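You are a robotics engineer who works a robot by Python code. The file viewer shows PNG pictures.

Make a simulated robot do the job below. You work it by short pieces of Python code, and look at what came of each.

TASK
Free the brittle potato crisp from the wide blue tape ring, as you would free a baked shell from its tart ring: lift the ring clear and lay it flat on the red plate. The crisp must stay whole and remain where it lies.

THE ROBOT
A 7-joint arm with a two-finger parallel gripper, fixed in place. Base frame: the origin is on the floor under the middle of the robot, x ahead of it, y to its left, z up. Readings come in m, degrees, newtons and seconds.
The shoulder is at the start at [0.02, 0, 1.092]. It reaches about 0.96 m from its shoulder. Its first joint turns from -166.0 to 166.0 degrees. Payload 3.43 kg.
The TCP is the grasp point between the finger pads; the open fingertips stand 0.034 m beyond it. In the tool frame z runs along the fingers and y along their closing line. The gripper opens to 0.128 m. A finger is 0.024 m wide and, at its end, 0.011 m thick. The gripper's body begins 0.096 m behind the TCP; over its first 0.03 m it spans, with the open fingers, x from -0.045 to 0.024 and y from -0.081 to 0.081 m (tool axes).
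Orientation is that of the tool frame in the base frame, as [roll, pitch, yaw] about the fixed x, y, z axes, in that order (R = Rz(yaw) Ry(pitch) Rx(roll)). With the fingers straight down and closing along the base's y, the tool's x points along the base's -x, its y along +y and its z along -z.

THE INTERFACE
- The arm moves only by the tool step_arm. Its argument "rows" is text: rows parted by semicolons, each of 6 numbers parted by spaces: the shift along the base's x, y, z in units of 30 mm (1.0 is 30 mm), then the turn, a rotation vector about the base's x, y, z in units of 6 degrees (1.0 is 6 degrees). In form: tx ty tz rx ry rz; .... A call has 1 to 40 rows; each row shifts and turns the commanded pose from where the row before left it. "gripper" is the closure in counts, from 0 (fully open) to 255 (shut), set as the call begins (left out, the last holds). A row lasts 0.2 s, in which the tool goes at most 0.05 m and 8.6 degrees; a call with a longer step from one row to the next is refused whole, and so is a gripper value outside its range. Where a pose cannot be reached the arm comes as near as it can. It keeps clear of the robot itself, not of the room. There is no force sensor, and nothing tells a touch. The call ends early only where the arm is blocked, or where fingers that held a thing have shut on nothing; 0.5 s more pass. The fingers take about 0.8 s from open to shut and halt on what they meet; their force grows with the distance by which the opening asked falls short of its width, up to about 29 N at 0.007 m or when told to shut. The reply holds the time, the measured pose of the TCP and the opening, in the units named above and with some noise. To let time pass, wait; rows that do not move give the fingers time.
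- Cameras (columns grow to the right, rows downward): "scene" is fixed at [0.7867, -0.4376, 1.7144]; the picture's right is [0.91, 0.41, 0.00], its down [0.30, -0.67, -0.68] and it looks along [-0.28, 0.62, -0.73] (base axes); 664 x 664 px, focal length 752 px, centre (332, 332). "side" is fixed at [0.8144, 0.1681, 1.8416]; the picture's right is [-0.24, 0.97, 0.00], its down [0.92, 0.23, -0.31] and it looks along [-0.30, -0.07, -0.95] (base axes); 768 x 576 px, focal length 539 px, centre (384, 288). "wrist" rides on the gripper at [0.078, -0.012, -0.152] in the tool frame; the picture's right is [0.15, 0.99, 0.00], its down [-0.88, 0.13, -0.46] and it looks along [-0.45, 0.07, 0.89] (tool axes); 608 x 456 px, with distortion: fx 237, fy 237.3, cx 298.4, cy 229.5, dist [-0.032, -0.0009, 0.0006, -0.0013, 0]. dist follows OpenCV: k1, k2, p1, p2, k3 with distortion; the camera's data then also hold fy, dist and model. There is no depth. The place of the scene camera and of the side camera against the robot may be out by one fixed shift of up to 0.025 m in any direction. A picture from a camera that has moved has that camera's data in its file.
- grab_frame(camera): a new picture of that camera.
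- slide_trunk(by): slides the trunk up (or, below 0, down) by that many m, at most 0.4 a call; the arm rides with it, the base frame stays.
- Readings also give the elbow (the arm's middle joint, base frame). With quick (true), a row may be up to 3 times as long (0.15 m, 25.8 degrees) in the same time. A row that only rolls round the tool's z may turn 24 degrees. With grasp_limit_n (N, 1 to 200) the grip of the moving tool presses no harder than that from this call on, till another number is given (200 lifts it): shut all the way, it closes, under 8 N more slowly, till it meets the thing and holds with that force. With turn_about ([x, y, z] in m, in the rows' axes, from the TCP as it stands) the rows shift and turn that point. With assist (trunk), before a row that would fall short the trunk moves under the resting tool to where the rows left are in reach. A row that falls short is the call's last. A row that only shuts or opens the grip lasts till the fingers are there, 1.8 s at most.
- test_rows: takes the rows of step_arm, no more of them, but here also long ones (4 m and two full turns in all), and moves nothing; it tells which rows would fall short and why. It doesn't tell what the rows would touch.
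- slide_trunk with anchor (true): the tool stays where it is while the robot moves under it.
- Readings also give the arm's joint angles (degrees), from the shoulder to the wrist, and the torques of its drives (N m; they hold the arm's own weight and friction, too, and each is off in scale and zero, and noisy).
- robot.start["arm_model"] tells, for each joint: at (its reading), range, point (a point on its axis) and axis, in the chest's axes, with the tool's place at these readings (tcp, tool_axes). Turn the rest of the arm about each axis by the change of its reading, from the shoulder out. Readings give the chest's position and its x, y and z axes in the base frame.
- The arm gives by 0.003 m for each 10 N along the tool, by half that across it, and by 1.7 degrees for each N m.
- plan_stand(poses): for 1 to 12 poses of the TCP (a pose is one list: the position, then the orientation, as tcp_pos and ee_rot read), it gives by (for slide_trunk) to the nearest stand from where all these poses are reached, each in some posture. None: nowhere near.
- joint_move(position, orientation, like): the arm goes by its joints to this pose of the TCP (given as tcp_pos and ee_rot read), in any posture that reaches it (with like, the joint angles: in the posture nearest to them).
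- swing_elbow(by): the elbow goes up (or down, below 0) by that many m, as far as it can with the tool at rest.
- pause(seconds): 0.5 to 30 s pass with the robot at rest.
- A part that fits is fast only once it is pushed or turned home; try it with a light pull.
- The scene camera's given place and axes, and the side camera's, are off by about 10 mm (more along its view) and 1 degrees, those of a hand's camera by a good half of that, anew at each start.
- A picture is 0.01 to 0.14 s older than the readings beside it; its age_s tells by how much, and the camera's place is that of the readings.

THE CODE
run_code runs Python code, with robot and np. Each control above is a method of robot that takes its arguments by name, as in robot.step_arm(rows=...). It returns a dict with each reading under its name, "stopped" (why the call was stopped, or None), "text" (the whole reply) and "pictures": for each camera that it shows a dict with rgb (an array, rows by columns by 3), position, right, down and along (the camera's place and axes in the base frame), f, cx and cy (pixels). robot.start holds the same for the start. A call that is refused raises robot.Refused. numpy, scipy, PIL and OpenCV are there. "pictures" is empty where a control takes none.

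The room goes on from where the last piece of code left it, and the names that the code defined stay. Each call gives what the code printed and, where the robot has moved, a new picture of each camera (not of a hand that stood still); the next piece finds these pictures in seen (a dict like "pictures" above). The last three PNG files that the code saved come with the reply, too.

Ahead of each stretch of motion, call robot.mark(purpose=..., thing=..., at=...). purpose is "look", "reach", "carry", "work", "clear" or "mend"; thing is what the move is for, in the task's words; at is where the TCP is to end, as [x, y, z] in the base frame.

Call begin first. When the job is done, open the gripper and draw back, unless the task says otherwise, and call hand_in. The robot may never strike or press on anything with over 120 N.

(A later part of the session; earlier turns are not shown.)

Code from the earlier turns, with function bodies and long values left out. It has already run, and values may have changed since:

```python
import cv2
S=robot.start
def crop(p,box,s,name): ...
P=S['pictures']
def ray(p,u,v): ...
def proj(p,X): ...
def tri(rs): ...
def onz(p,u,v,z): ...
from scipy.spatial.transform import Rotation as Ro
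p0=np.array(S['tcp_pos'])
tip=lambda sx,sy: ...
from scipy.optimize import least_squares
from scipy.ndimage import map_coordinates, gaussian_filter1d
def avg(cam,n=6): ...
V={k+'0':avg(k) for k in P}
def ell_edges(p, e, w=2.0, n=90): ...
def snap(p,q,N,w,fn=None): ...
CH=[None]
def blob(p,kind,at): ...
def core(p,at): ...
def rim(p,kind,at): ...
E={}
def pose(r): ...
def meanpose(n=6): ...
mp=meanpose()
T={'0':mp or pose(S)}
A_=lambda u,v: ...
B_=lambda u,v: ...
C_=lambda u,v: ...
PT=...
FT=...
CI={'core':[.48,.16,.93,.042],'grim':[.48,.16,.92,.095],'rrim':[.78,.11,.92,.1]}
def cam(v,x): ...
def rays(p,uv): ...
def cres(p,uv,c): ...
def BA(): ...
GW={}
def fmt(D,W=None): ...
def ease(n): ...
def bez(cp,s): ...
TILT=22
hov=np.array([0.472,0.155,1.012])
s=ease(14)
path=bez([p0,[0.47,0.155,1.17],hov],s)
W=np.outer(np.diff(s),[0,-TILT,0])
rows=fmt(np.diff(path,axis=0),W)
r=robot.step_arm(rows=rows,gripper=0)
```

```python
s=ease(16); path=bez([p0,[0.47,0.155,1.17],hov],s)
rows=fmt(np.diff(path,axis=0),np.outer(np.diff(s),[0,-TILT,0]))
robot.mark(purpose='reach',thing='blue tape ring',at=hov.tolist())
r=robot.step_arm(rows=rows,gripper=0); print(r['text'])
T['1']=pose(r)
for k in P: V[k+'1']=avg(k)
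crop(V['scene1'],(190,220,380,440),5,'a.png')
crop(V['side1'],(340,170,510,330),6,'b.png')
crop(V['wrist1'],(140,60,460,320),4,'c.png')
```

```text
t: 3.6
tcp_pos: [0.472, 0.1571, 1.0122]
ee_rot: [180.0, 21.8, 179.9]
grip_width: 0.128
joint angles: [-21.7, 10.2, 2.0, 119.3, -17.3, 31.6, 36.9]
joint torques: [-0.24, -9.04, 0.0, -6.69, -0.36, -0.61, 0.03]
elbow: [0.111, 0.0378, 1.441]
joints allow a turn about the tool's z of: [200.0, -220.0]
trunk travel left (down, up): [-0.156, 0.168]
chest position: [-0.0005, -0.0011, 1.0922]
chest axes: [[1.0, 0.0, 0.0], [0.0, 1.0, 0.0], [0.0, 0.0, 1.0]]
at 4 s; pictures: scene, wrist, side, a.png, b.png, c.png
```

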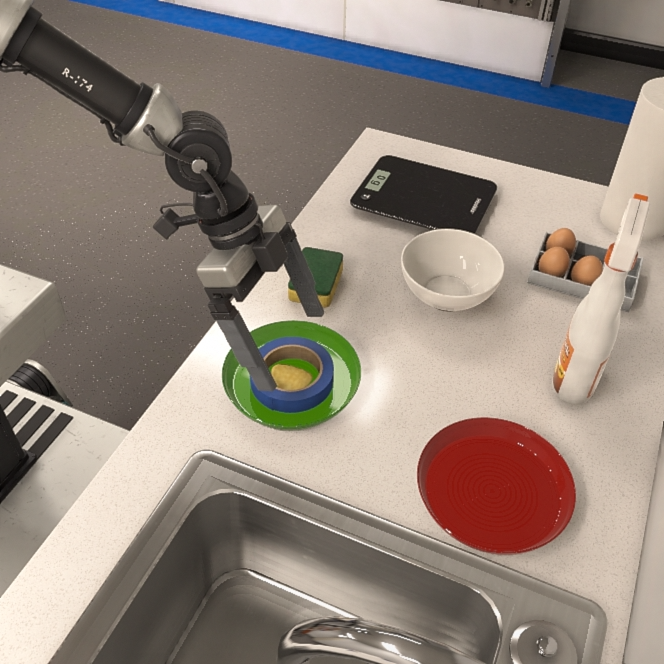

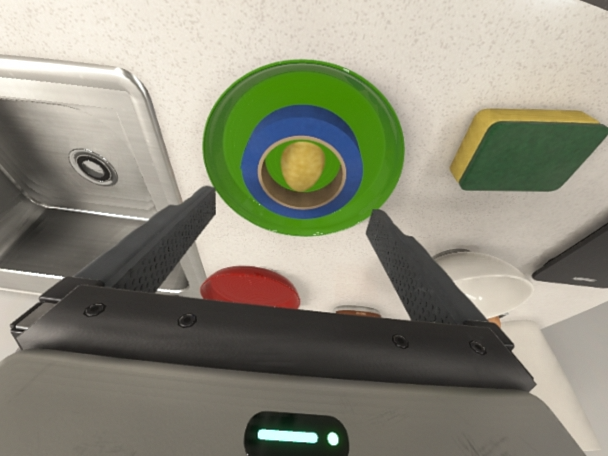

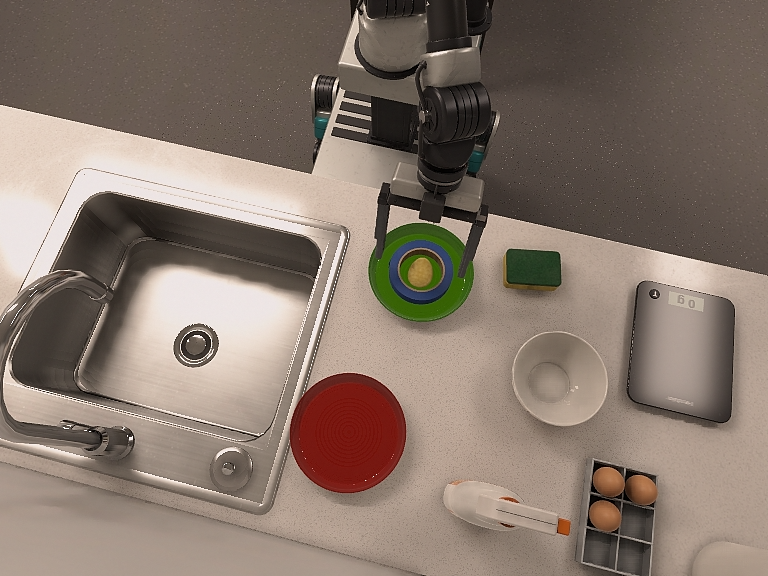

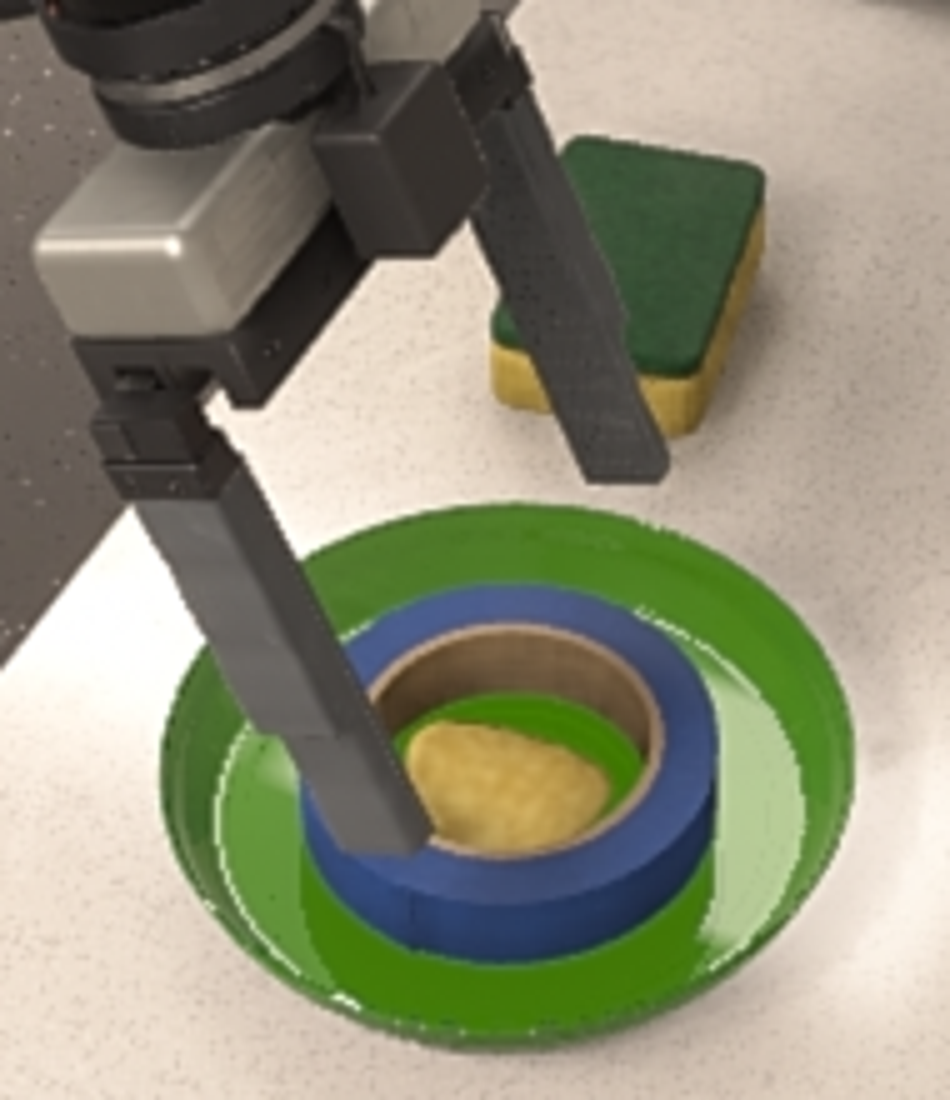

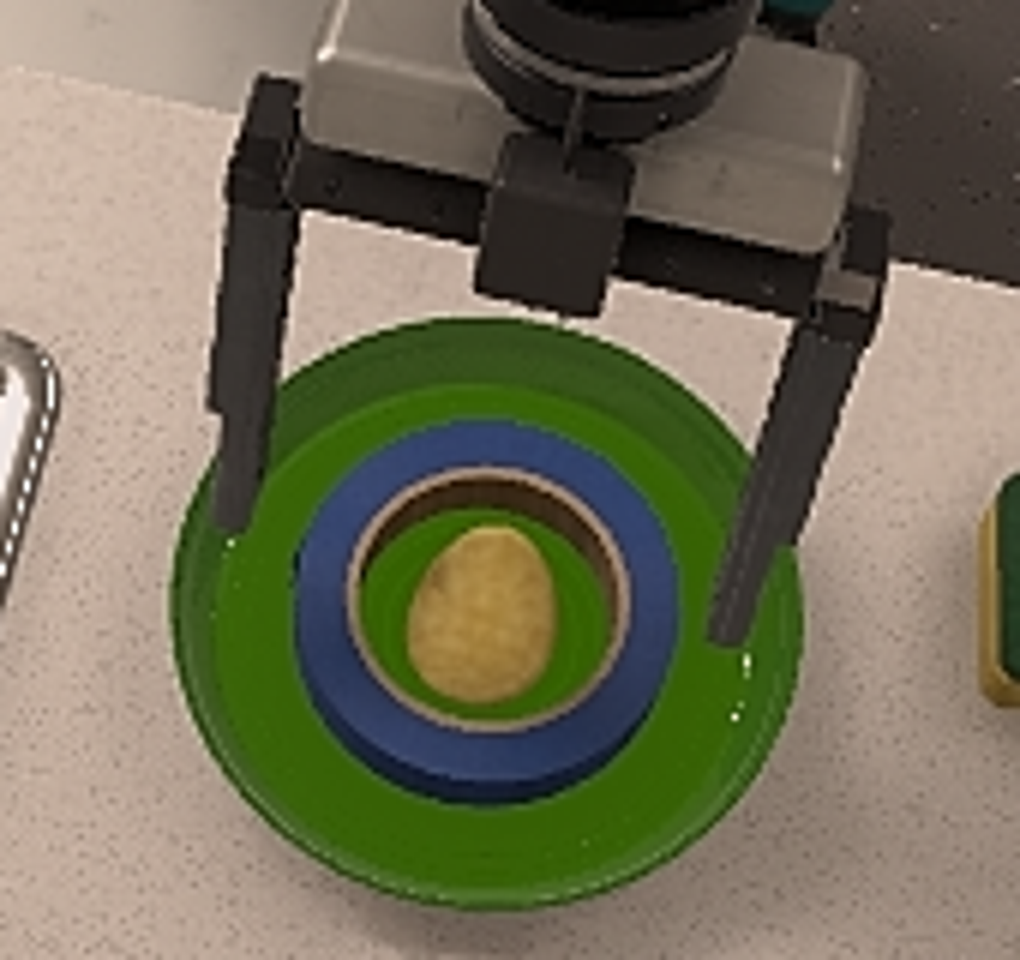

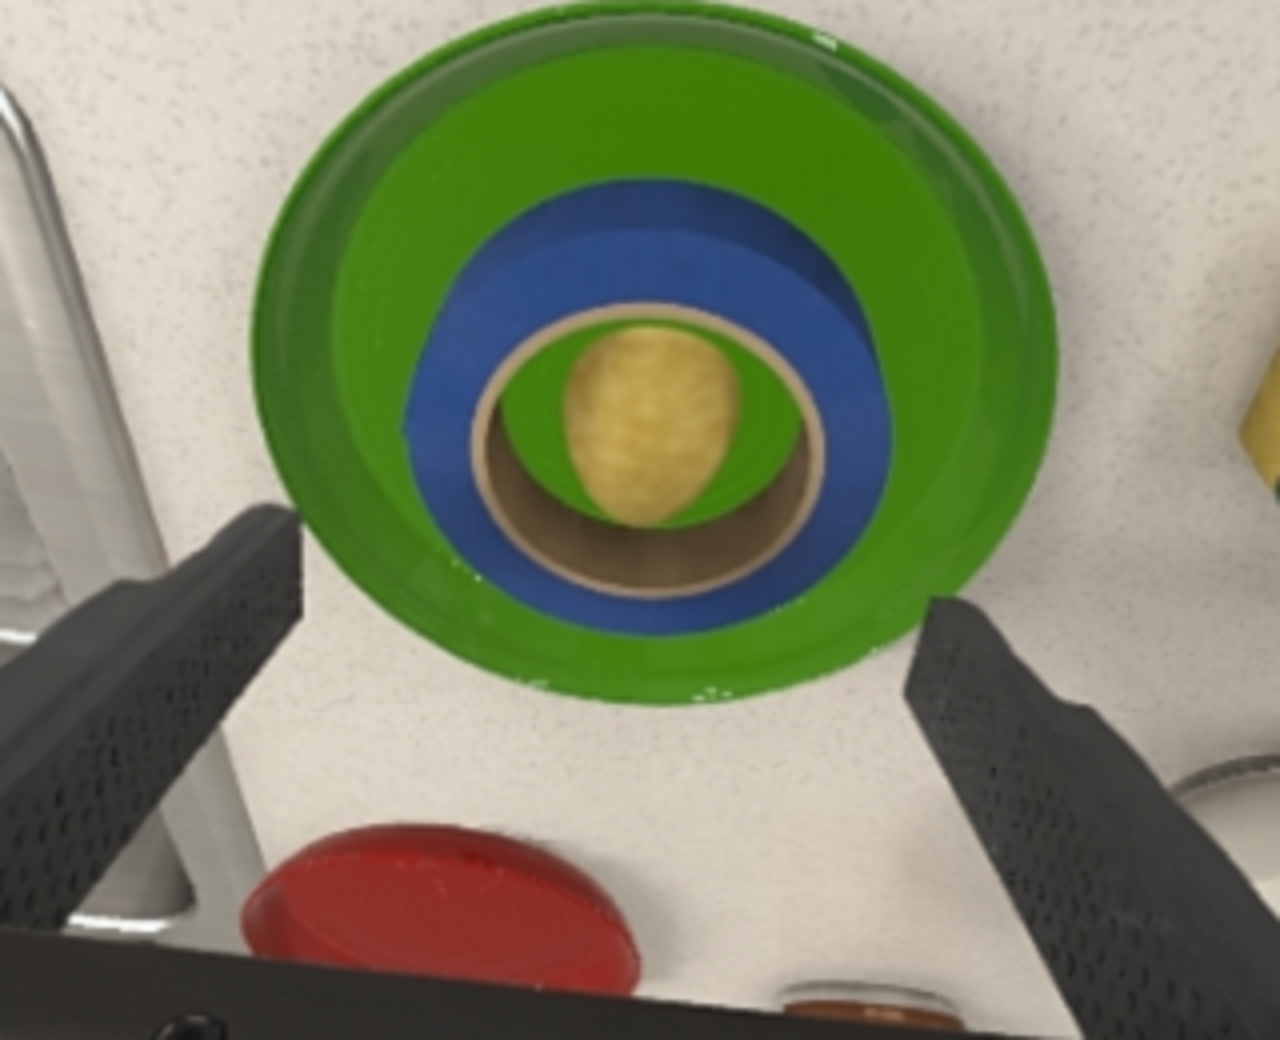

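```python
def Rc(p): return np.c_[p['right'],p['down'],p['along']]
p_,R_=T['0']; cam_t=R_.T@(P['wrist']['position']-p_); cam_R=R_.T@Rc(P['wrist'])
def tool_from(p):
    R=Rc(p)@cam_R.T; return p['position']-R@cam_t,R
print(cam_t)
for n in '01':
    a,b=tool_from(V['wrist'+n]); print(a,Ro.from_matrix(b).as_euler('xyz',degrees=True))
E['wrist1','core'],e=core(V['wrist1'],(302,172))
uv,e=rim(V['wrist1'],'green',(302,172)); E['wrist1','grim']=uv[uv[:,1]>110]
PT['logo']['wrist1']=(586,279); PT['drain']['wrist1']=(93.5,167.5)
FT+=[('scene1',(1,1),(190+587/5,220+483/5)),('scene1',(-1,1),(190+660/5,220+483/5)),('scene1',(-1,-1),(190+436/5,220+829/5)),
('side1',(-1,-1),(340+249/6,170+535/6)),('side1',(-1,1),(340+705/6,170+641/6))]
x=BA()
def circ(c,n=180):
    t=np.linspace(0,2*np.pi,n,endpoint=False); return np.c_[c[0]+c[3]*np.cos(t),c[1]+c[3]*np.sin(t),np.full(n,c[2])]
w=cam('wrist1',x); sc=cam('scene0',x); sd=cam('side0',x)
Wc=lambda L:np.array(L)/4+[140,60]; Sc=lambda L:np.array(L)/6+[210,300]; Dc=lambda L:np.array(L)/8+[360,210]
def fitc(obs,c0,free):
    c0=np.array(c0,float)
    def f(y):
        c=c0.copy(); c[free]=y; return np.concatenate([cres(p,uv,c) for p,uv in obs])
    s=least_squares(f,c0[free],x_scale=.01); c0[free]=s.x; return c0.round(4),s.fun.round(1)
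top,e=fitc([(w,Wc([(407,440),(892,440),(650,635),(650,229)])),(sc,Sc([(238,415),(742,415),(490,220),(490,606)])),(sd,Dc([(238,478),(746,478),(490,238),(490,720)]))],[*CI['core'][:3],.056],[3]);print('top',top,e)
bot,e=fitc([(w,Wc([(650,179)])),(sc,Sc([(490,677)])),(sd,Dc([(490,757)]))],[*top[:2],.91,top[3]],[2]);print('bot',bot,e)
fl,e=fitc([(w,Wc([(650,46),(332,330),(981,340)])),(sd,Dc([(490,190),(130,500)]))],[*top[:2],.91,.08],[2,3]);print('floor',fl,e)
print('red floor centre',onz(sc,400+461/5,400+456/5,bot[2]),tri([ray(sc,400+461/5,400+456/5),(np.r_[CI['rrim'][:2],0],np.array([0,0,1.]))]))
```

```text
[ 0.0769     -0.01216806 -0.153579  ]
[ 0.40169733 -0.17400578  1.20699298] [-179.9    0.  -180. ]
[0.47131837 0.15621184 1.01227849] [179.95726381  21.66767235 179.7896197 ]
scene0 core -0.04 0.18
scene0 grim 0.34 1.01
side0 core -0.03 0.1
side0 grim -0.13 0.17
wrist0 core 0.18 0.11
wrist0 grim -0.04 0.85
scene0 rrim 0.05 0.48
side0 rrim -0.01 0.14
wrist1 core -0.05 0.13
wrist1 grim 0.1 0.35
wrist1 logo [-1.1 -0.3]
wrist0 drain [-1.  0.]
scene0 -1 1 [0.  1.5]
scene1 -1 -1 [ 0.4 -1.3]
[ 0.0027 -0.0059  0.0189  0.0073  0.0149 -0.012  -0.0032  0.0014  0.0138
  0.0047  0.006  -0.0021  0.0044 -0.002   0.0061 -0.001  -0.0023  0.0038
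  0.0003  0.005  -0.0048]
core [0.4803 0.1602 0.938  0.0414] [0.0004 0.0004 0.0006 0.0001]
grim [0.4806 0.1601 0.9314 0.093 ] [0.0005 0.0004 0.0006 0.0002]
rrim [0.775  0.1068 0.9353 0.0928] [0.0008 0.0009 0.0013 0.0002]
{'logo': [0.597, 0.623, 0.926], 'btn': [0.42, 0.567, 0.925], 'lcd': [0.433, 0.652, 0.924], 'eb1': [0.723, 0.594, 0.932], 'eb2': [0.725, 0.491, 0.937], 'eb3': [0.874, 0.493, 0.938], 'sp': [0.427, 0.351, 0.938], 'noz': [0.826, 0.388, 1.178], 'drain': [0.676, -0.255, 0.733]}
top [0.4803 0.1602 0.938  0.056 ] [ 0.1  0.1 -0.3  0.4 -0.5 -0.   0.  -0.  -0.4 -0.1  0.3 -0.2]
bot [0.4803 0.1602 0.9129 0.056 ] [ 0.  -0.1  0.2]
floor [0.4803 0.1602 0.9113 0.0801] [ 0.1 -0.1  0.2  0.  -0.4]
red floor centre [0.77502325 0.10675896 0.9129    ] (array([0.775 , 0.1068, 0.9128]), [np.float64(0.0), np.float64(0.0)])
at 4 s; pictures: none, as the robot has not moved
```

```python
cur=np.array([0.4717,0.1562,1.0122]); G=np.array([0.471,0.160,0.953])
path=bez([cur,[G[0],G[1],0.995],[G[0],G[1],0.975],G],ease(7))
robot.mark(purpose='reach',thing='blue tape ring',at=G.tolist())
r=robot.step_arm(rows=fmt(np.diff(path,axis=0))); print(r['text'])
T['2']=pose(r)
for k in P: V[k+'2']=avg(k)
print(tool_from(V['wrist2'])[0])
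crop(V['scene2'],(190,260,380,440),5,'a.png')
crop(V['side2'],(340,170,510,330),6,'b.png')
crop(V['wrist2'],(140,60,460,320),4,'c.png')
```

```text
t: 5.4
tcp_pos: [0.4725, 0.1586, 0.9526]
ee_rot: [180.0, 21.6, 179.8]
grip_width: 0.128
joint angles: [-24.6, 16.6, -0.7, 122.6, -22.9, 22.4, 43.9]
joint torques: [-0.74, -9.85, -0.11, -6.02, -0.32, -0.56, -0.02]
elbow: [0.1468, 0.0557, 1.4247]
joints allow a turn about the tool's z of: [210.0, -250.0]
trunk travel left (down, up): [-0.156, 0.168]
chest position: [-0.0005, -0.0011, 1.0922]
chest axes: [[1.0, 0.0, 0.0], [0.0, 1.0, 0.0], [0.0, 0.0, 1.0]]
[0.47187068 0.15900113 0.95129456]
at 5 s; pictures: scene, wrist, side, a.png, b.png, c.png
```

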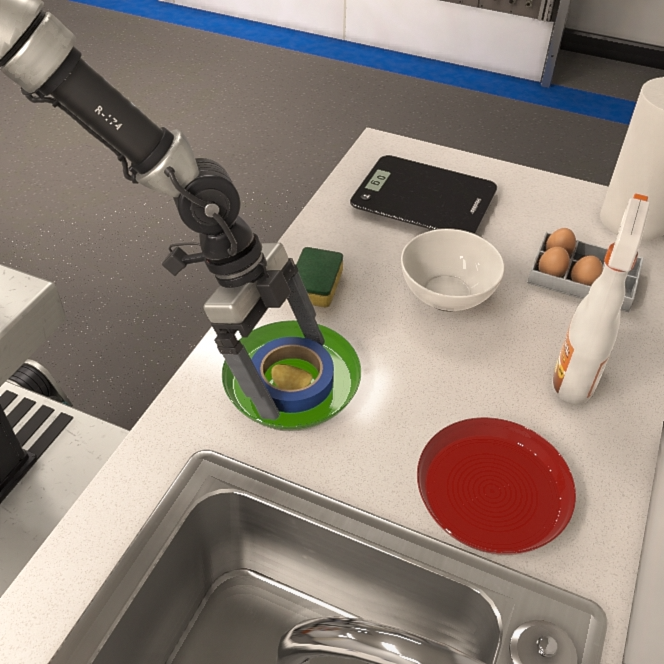

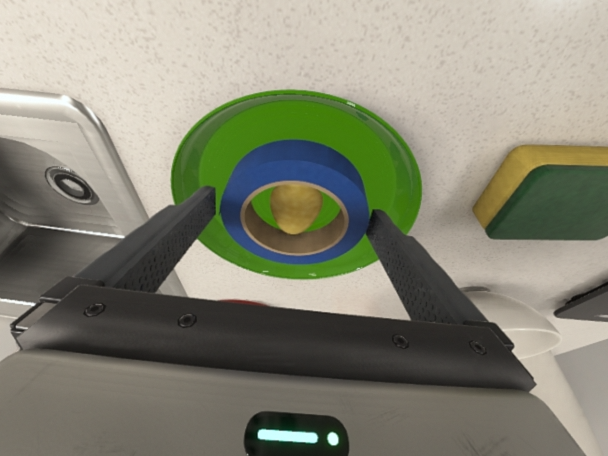

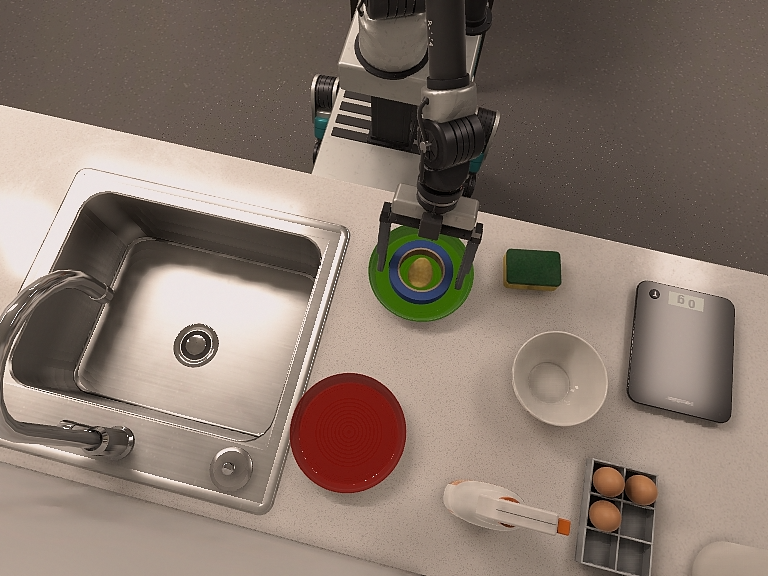

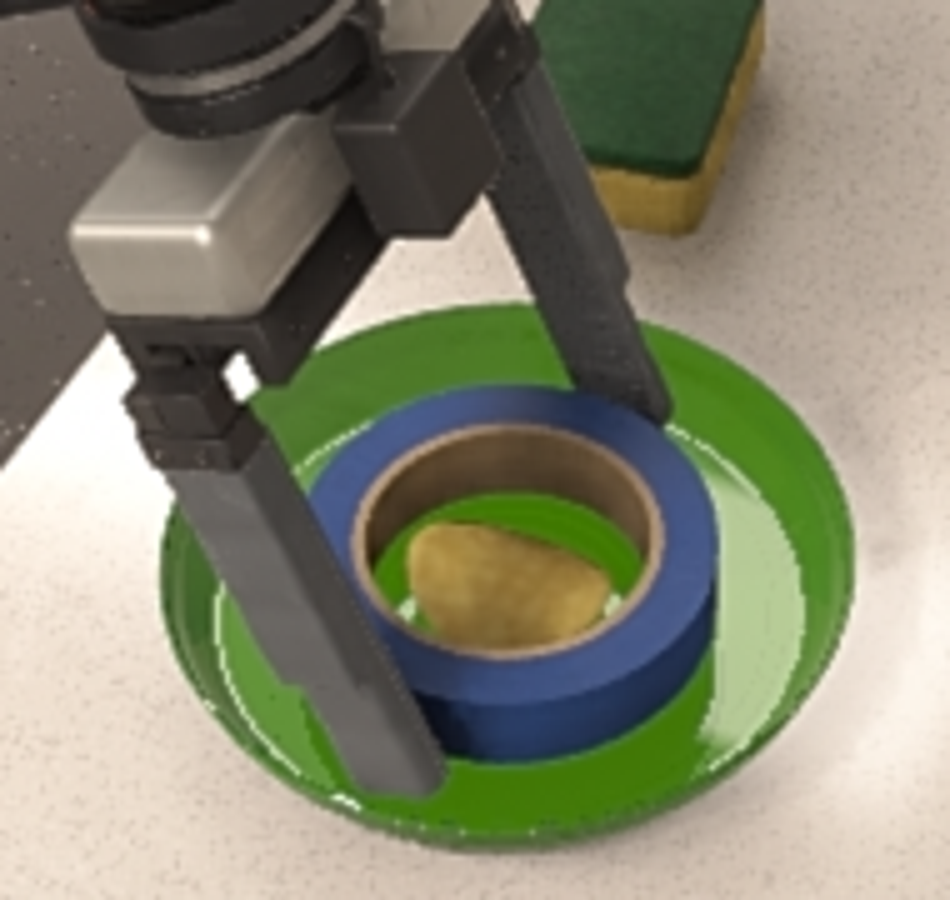

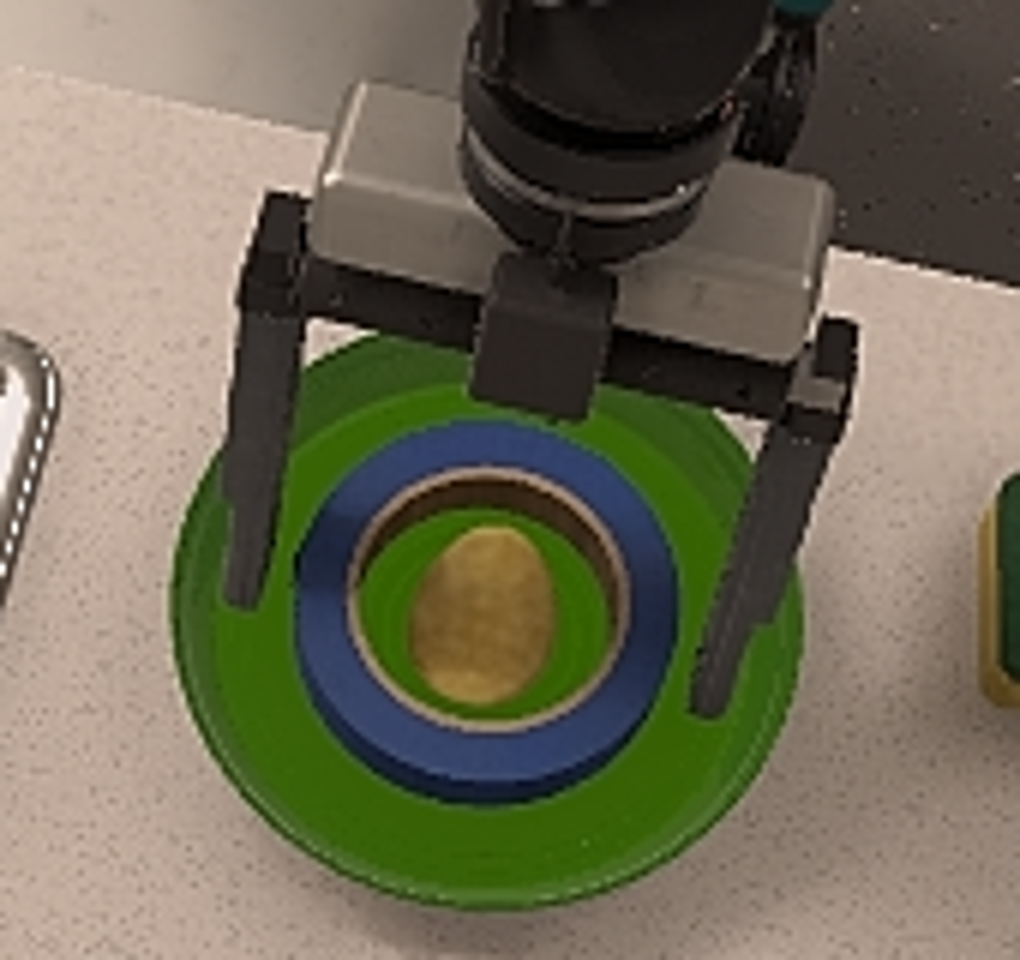

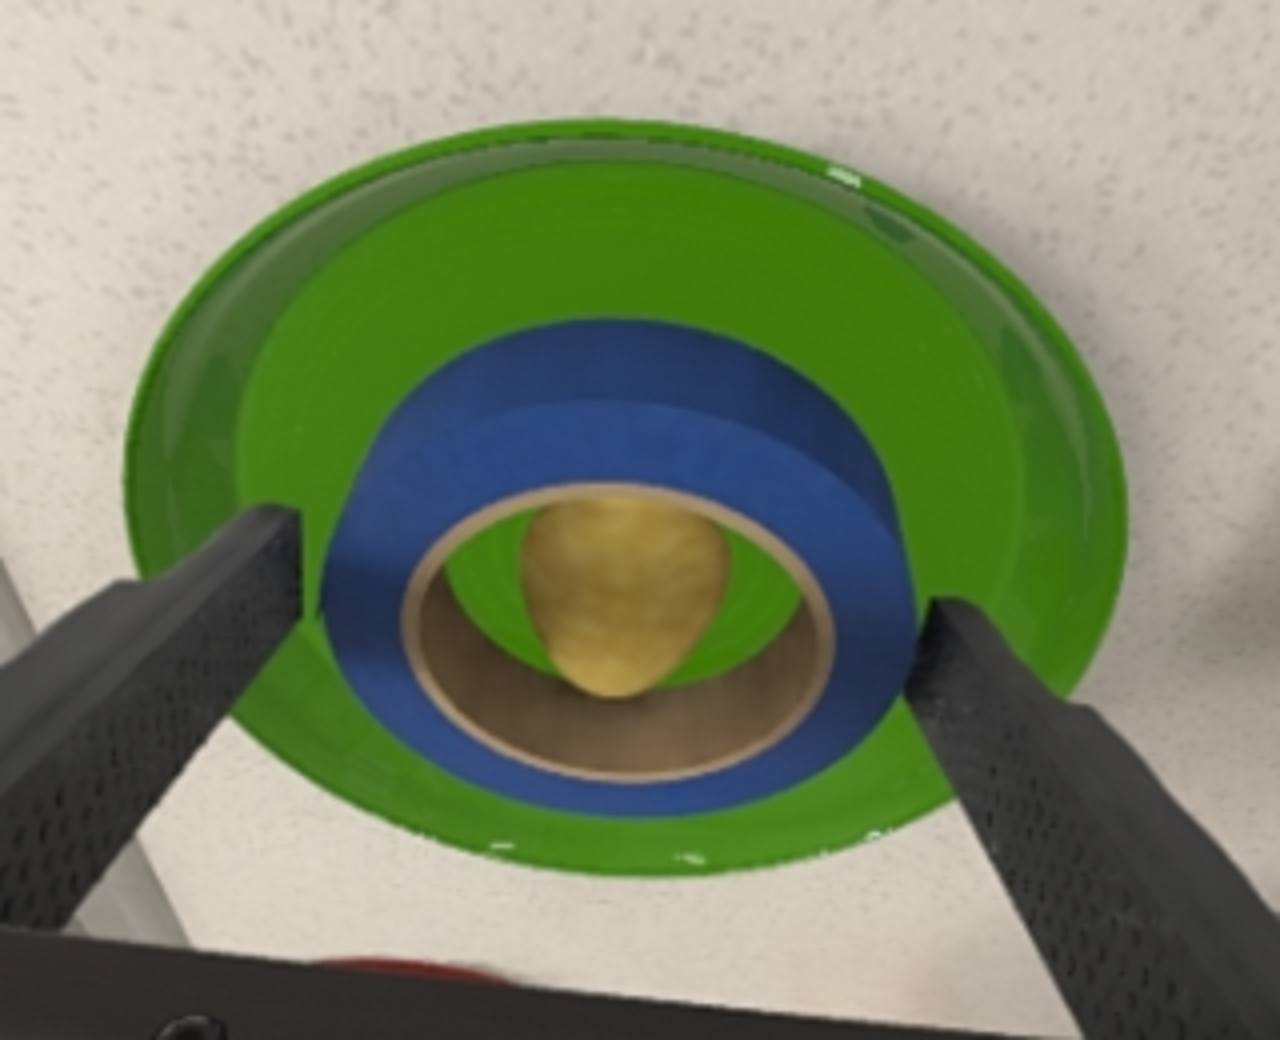

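```python
robot.mark(purpose='reach',thing='blue tape ring',at=G.tolist())
r=robot.step_arm(rows='0 0 0 0 0 0',gripper=255,grasp_limit_n=15); print(r['text'])
Tg=pose(r); Vg={k:avg(k,3) for k in P}
for k,at in(('scene',(291,368)),('side',(421,270))):
    try: print(core(Vg[k],at)[1])
    except Exception as ex: print(ex)
if 0.106<r['grip_width']<0.116:
    up=G+[0,0,0.06]
    robot.mark(purpose='carry',thing='blue tape ring',at=up.tolist())
    r=robot.step_arm(rows=fmt(np.diff(bez([G,up],ease(8)),axis=0))); print(r['text'])
    T['3']=pose(r)
    for k in P: V[k+'3']=avg(k)
    crop(V['scene3'],(190,240,380,440),5,'a.png')
    crop(V['side3'],(340,170,510,330),6,'b.png')
    crop(V['wrist3'],(140,60,460,320),4,'c.png')
```

```text
t: 6.3
tcp_pos: [0.4724, 0.1584, 0.9525]
ee_rot: [180.0, 21.9, 179.8]
grip_width: 0.1116
joint angles: [-24.7, 16.5, -0.9, 122.8, -23.1, 22.0, 44.1]
joint torques: [0.3, -9.87, 0.31, -6.21, -0.13, -0.37, -0.14]
elbow: [0.1468, 0.0557, 1.4247]
joints allow a turn about the tool's z of: [210.0, -250.0]
trunk travel left (down, up): [-0.156, 0.168]
chest position: [-0.0005, -0.0011, 1.0922]
chest axes: [[1.0, 0.0, 0.0], [0.0, 1.0, 0.0], [0.0, 0.0, 1.0]]
list index out of range
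((420.7060546875, 269.6933898925781), (44.325340270996094, 47.35585403442383), 100.61405181884766)
t: 8.4
tcp_pos: [0.4724, 0.16, 1.011]
ee_rot: [179.9, 22.0, 179.8]
grip_width: 0.1118
joint angles: [-22.2, 10.3, 1.9, 119.3, -17.7, 31.4, 37.8]
joint torques: [0.12, -10.05, 0.27, -7.68, -0.2, -0.47, -0.12]
elbow: [0.1102, 0.04, 1.4396]
joints allow a turn about the tool's z of: [200.0, -250.0]
trunk travel left (down, up): [-0.156, 0.168]
chest position: [-0.0005, -0.0011, 1.0922]
chest axes: [[1.0, 0.0, 0.0], [0.0, 1.0, 0.0], [0.0, 0.0, 1.0]]
at 8 s; pictures: scene, wrist, side, a.png, b.png, c.png
```

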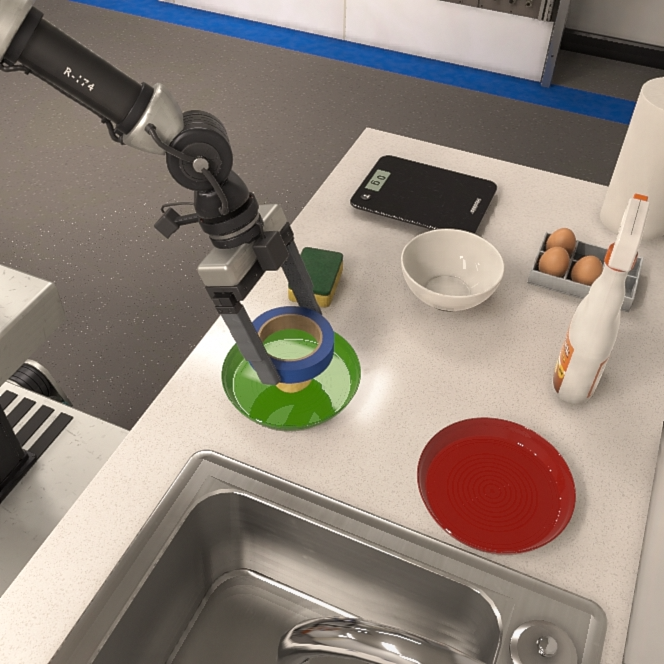

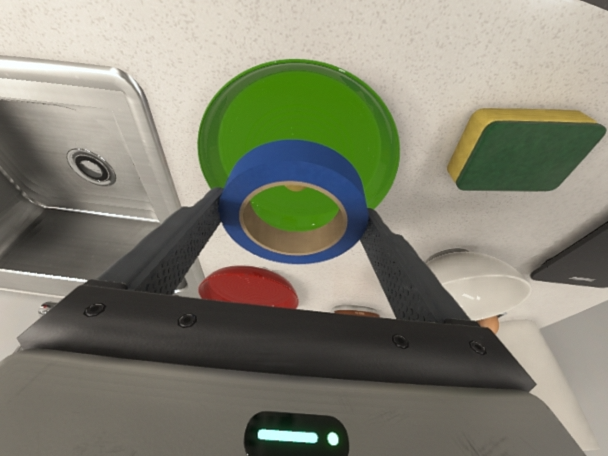

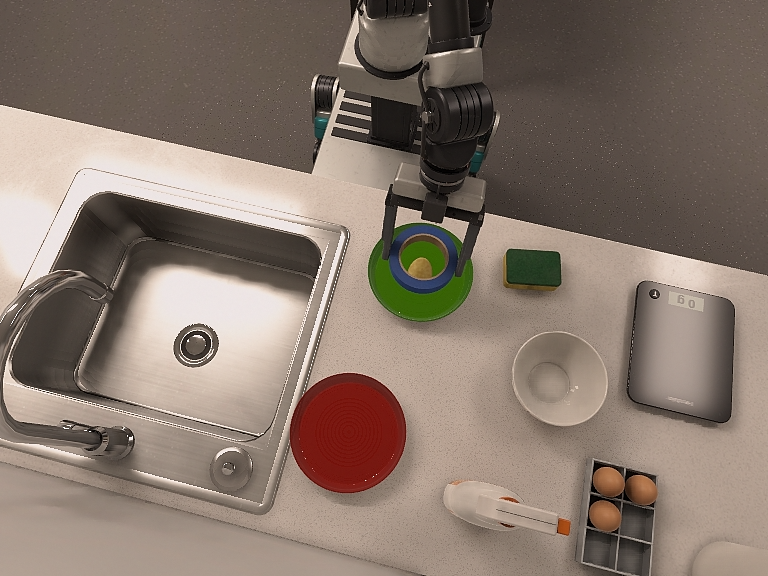

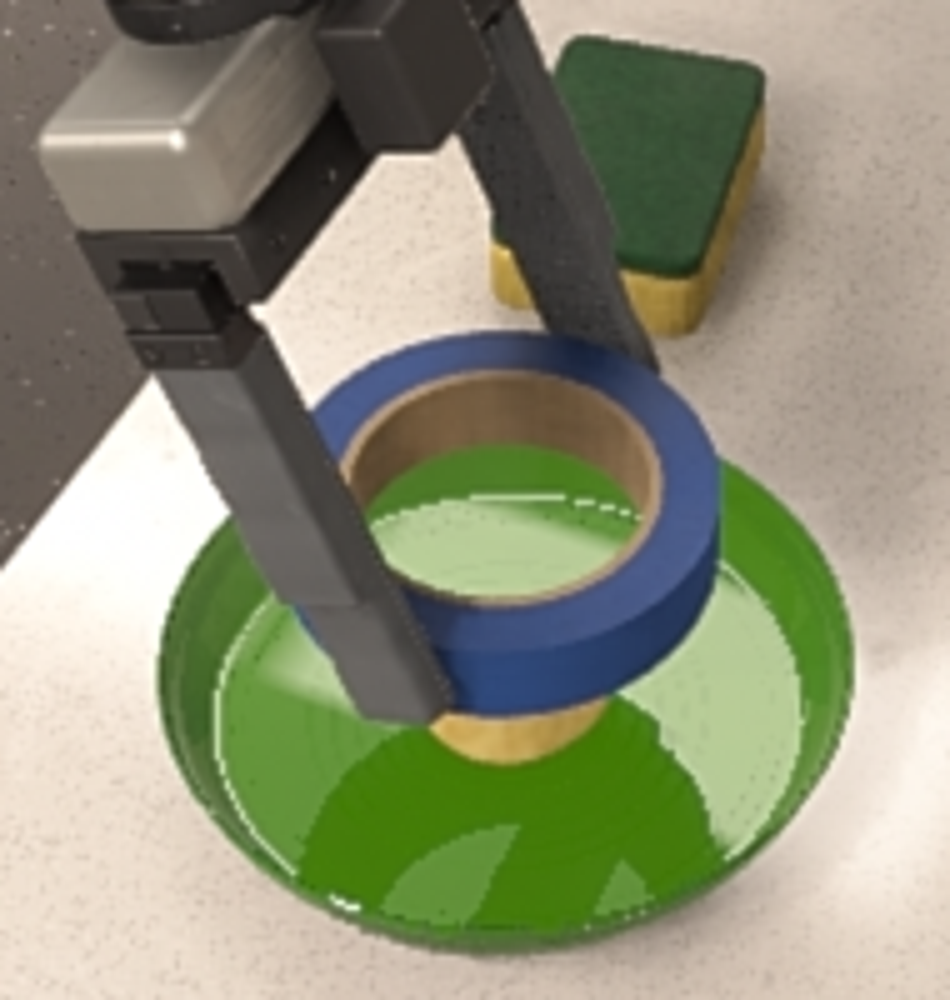

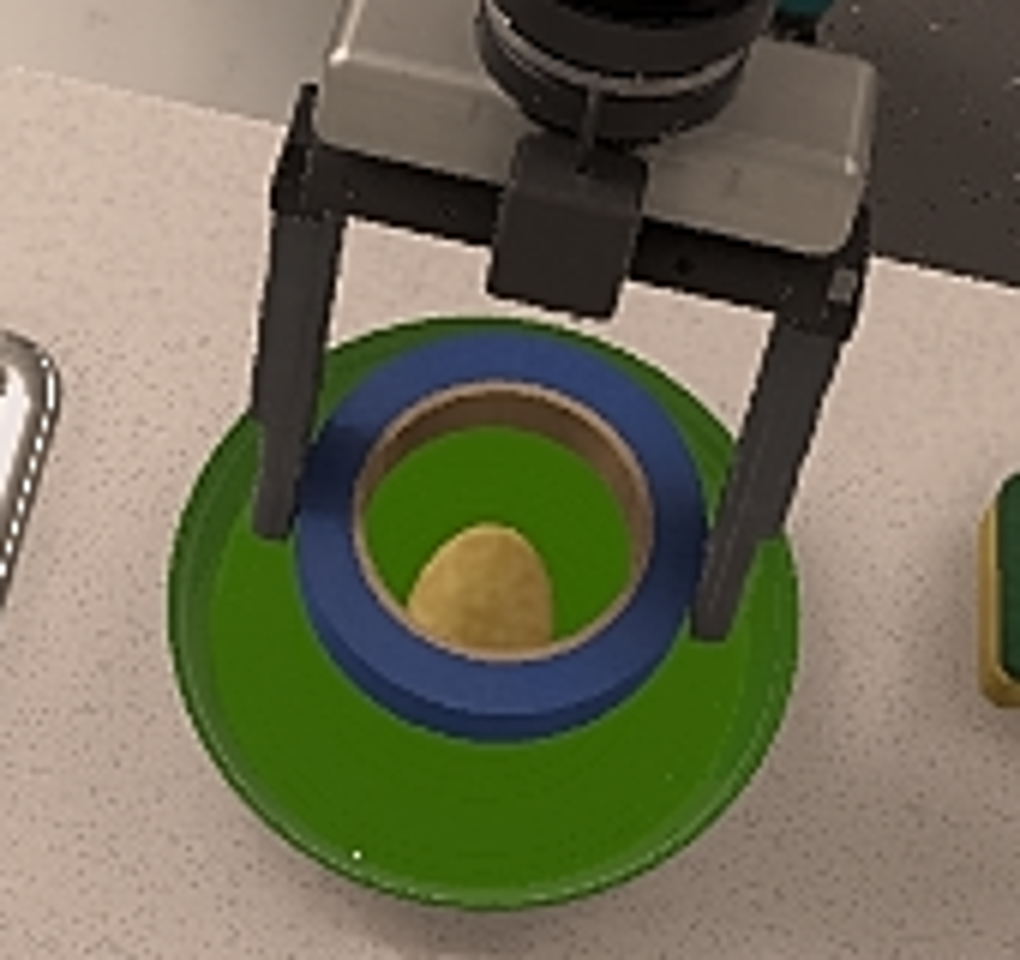

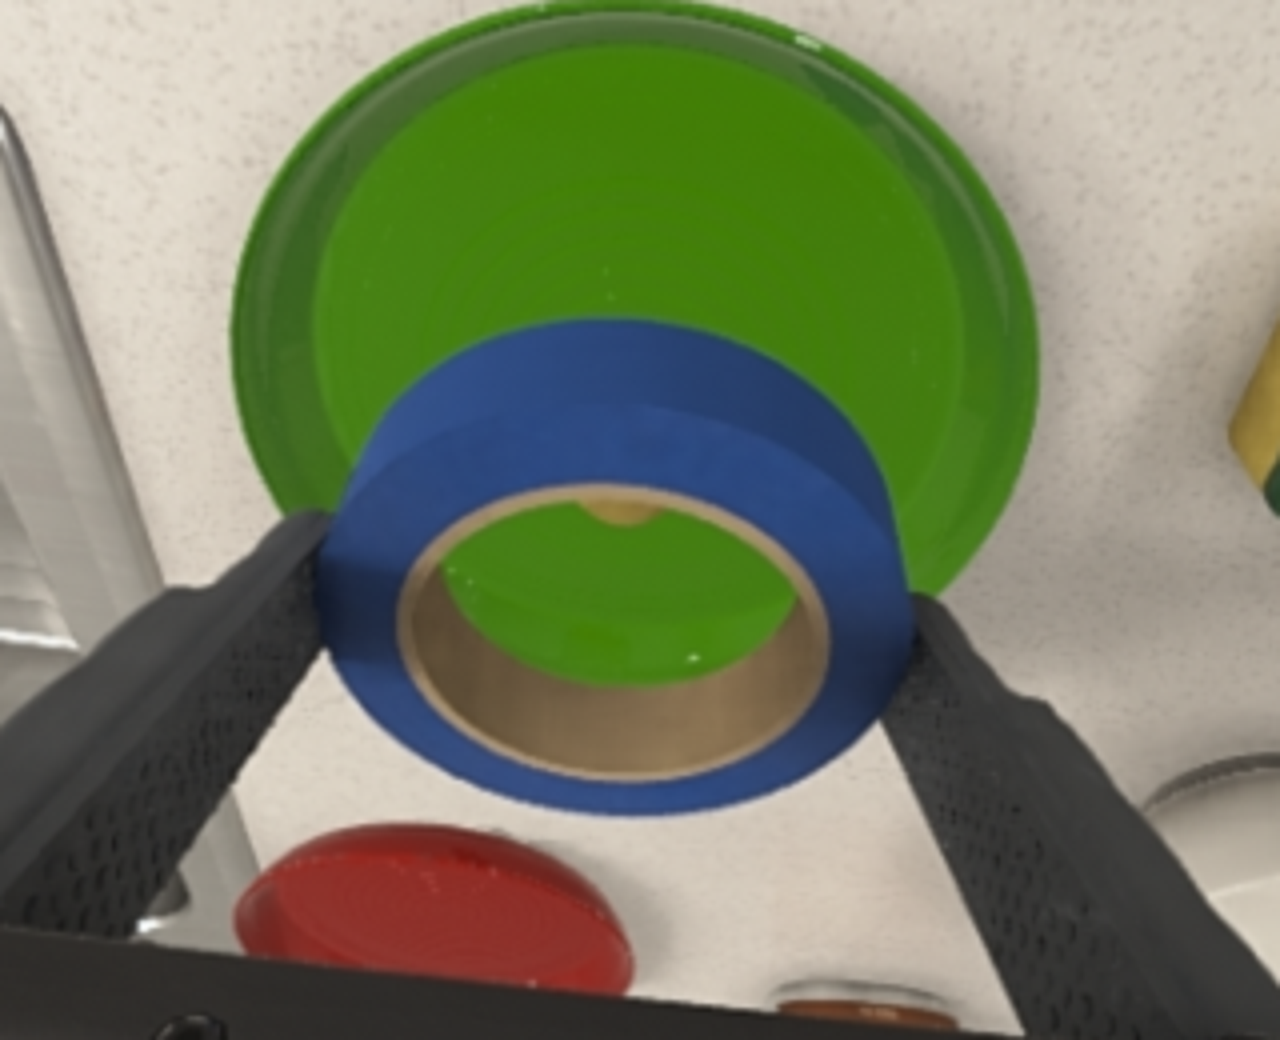

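```python
cur=T['3'][0]; H=np.array([0.767,0.107,0.968])
path=bez([cur,cur+[0.05,-0.01,0.012],[0.74,0.112,1.025],[H[0],H[1],1.02],H],ease(17))
D=np.diff(path,axis=0); print(np.linalg.norm(D,axis=1).max(), path[-7:].round(3))
tr=robot.test_rows(rows=fmt(D))['text']; print(tr)
if tr.startswith('every'):
    robot.mark(purpose='carry',thing='blue tape ring',at=H.tolist())
    r=robot.step_arm(rows=fmt(D)); print(r['text'])
    T['4']=pose(r)
    for k in P: V[k+'4']=avg(k)
    crop(V['scene4'],(390,360,600,570),5,'a.png')
    crop(V['side4'],(270,340,440,500),6,'b.png')
    crop(V['wrist4'],(140,60,460,320),4,'c.png')
```

```text
0.041116515487215885 [[0.744 0.111 1.007]
 [0.756 0.109 0.999]
 [0.763 0.108 0.991]
 [0.766 0.107 0.982]
 [0.767 0.107 0.975]
 [0.767 0.107 0.97 ]
 [0.767 0.107 0.968]]
every row is in reach
t: 12.2
tcp_pos: [0.768, 0.1047, 0.9684]
ee_rot: [179.9, 22.0, 179.8]
grip_width: 0.1118
joint angles: [-7.5, 55.3, 4.0, 51.3, -8.5, 52.0, 13.3]
joint torques: [-0.17, -19.45, 0.35, -8.2, -0.19, -0.84, -0.07]
elbow: [0.3354, 0.0418, 1.2694]
joints allow a turn about the tool's z of: [180.0, -200.0]
trunk travel left (down, up): [-0.156, 0.168]
chest position: [-0.0004, -0.0011, 1.0922]
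chest axes: [[1.0, 0.0, -0.0001], [0.0, 1.0, 0.0], [0.0001, 0.0, 1.0]]
at 12 s; pictures: scene, wrist, side, a.png, b.png, c.png
```

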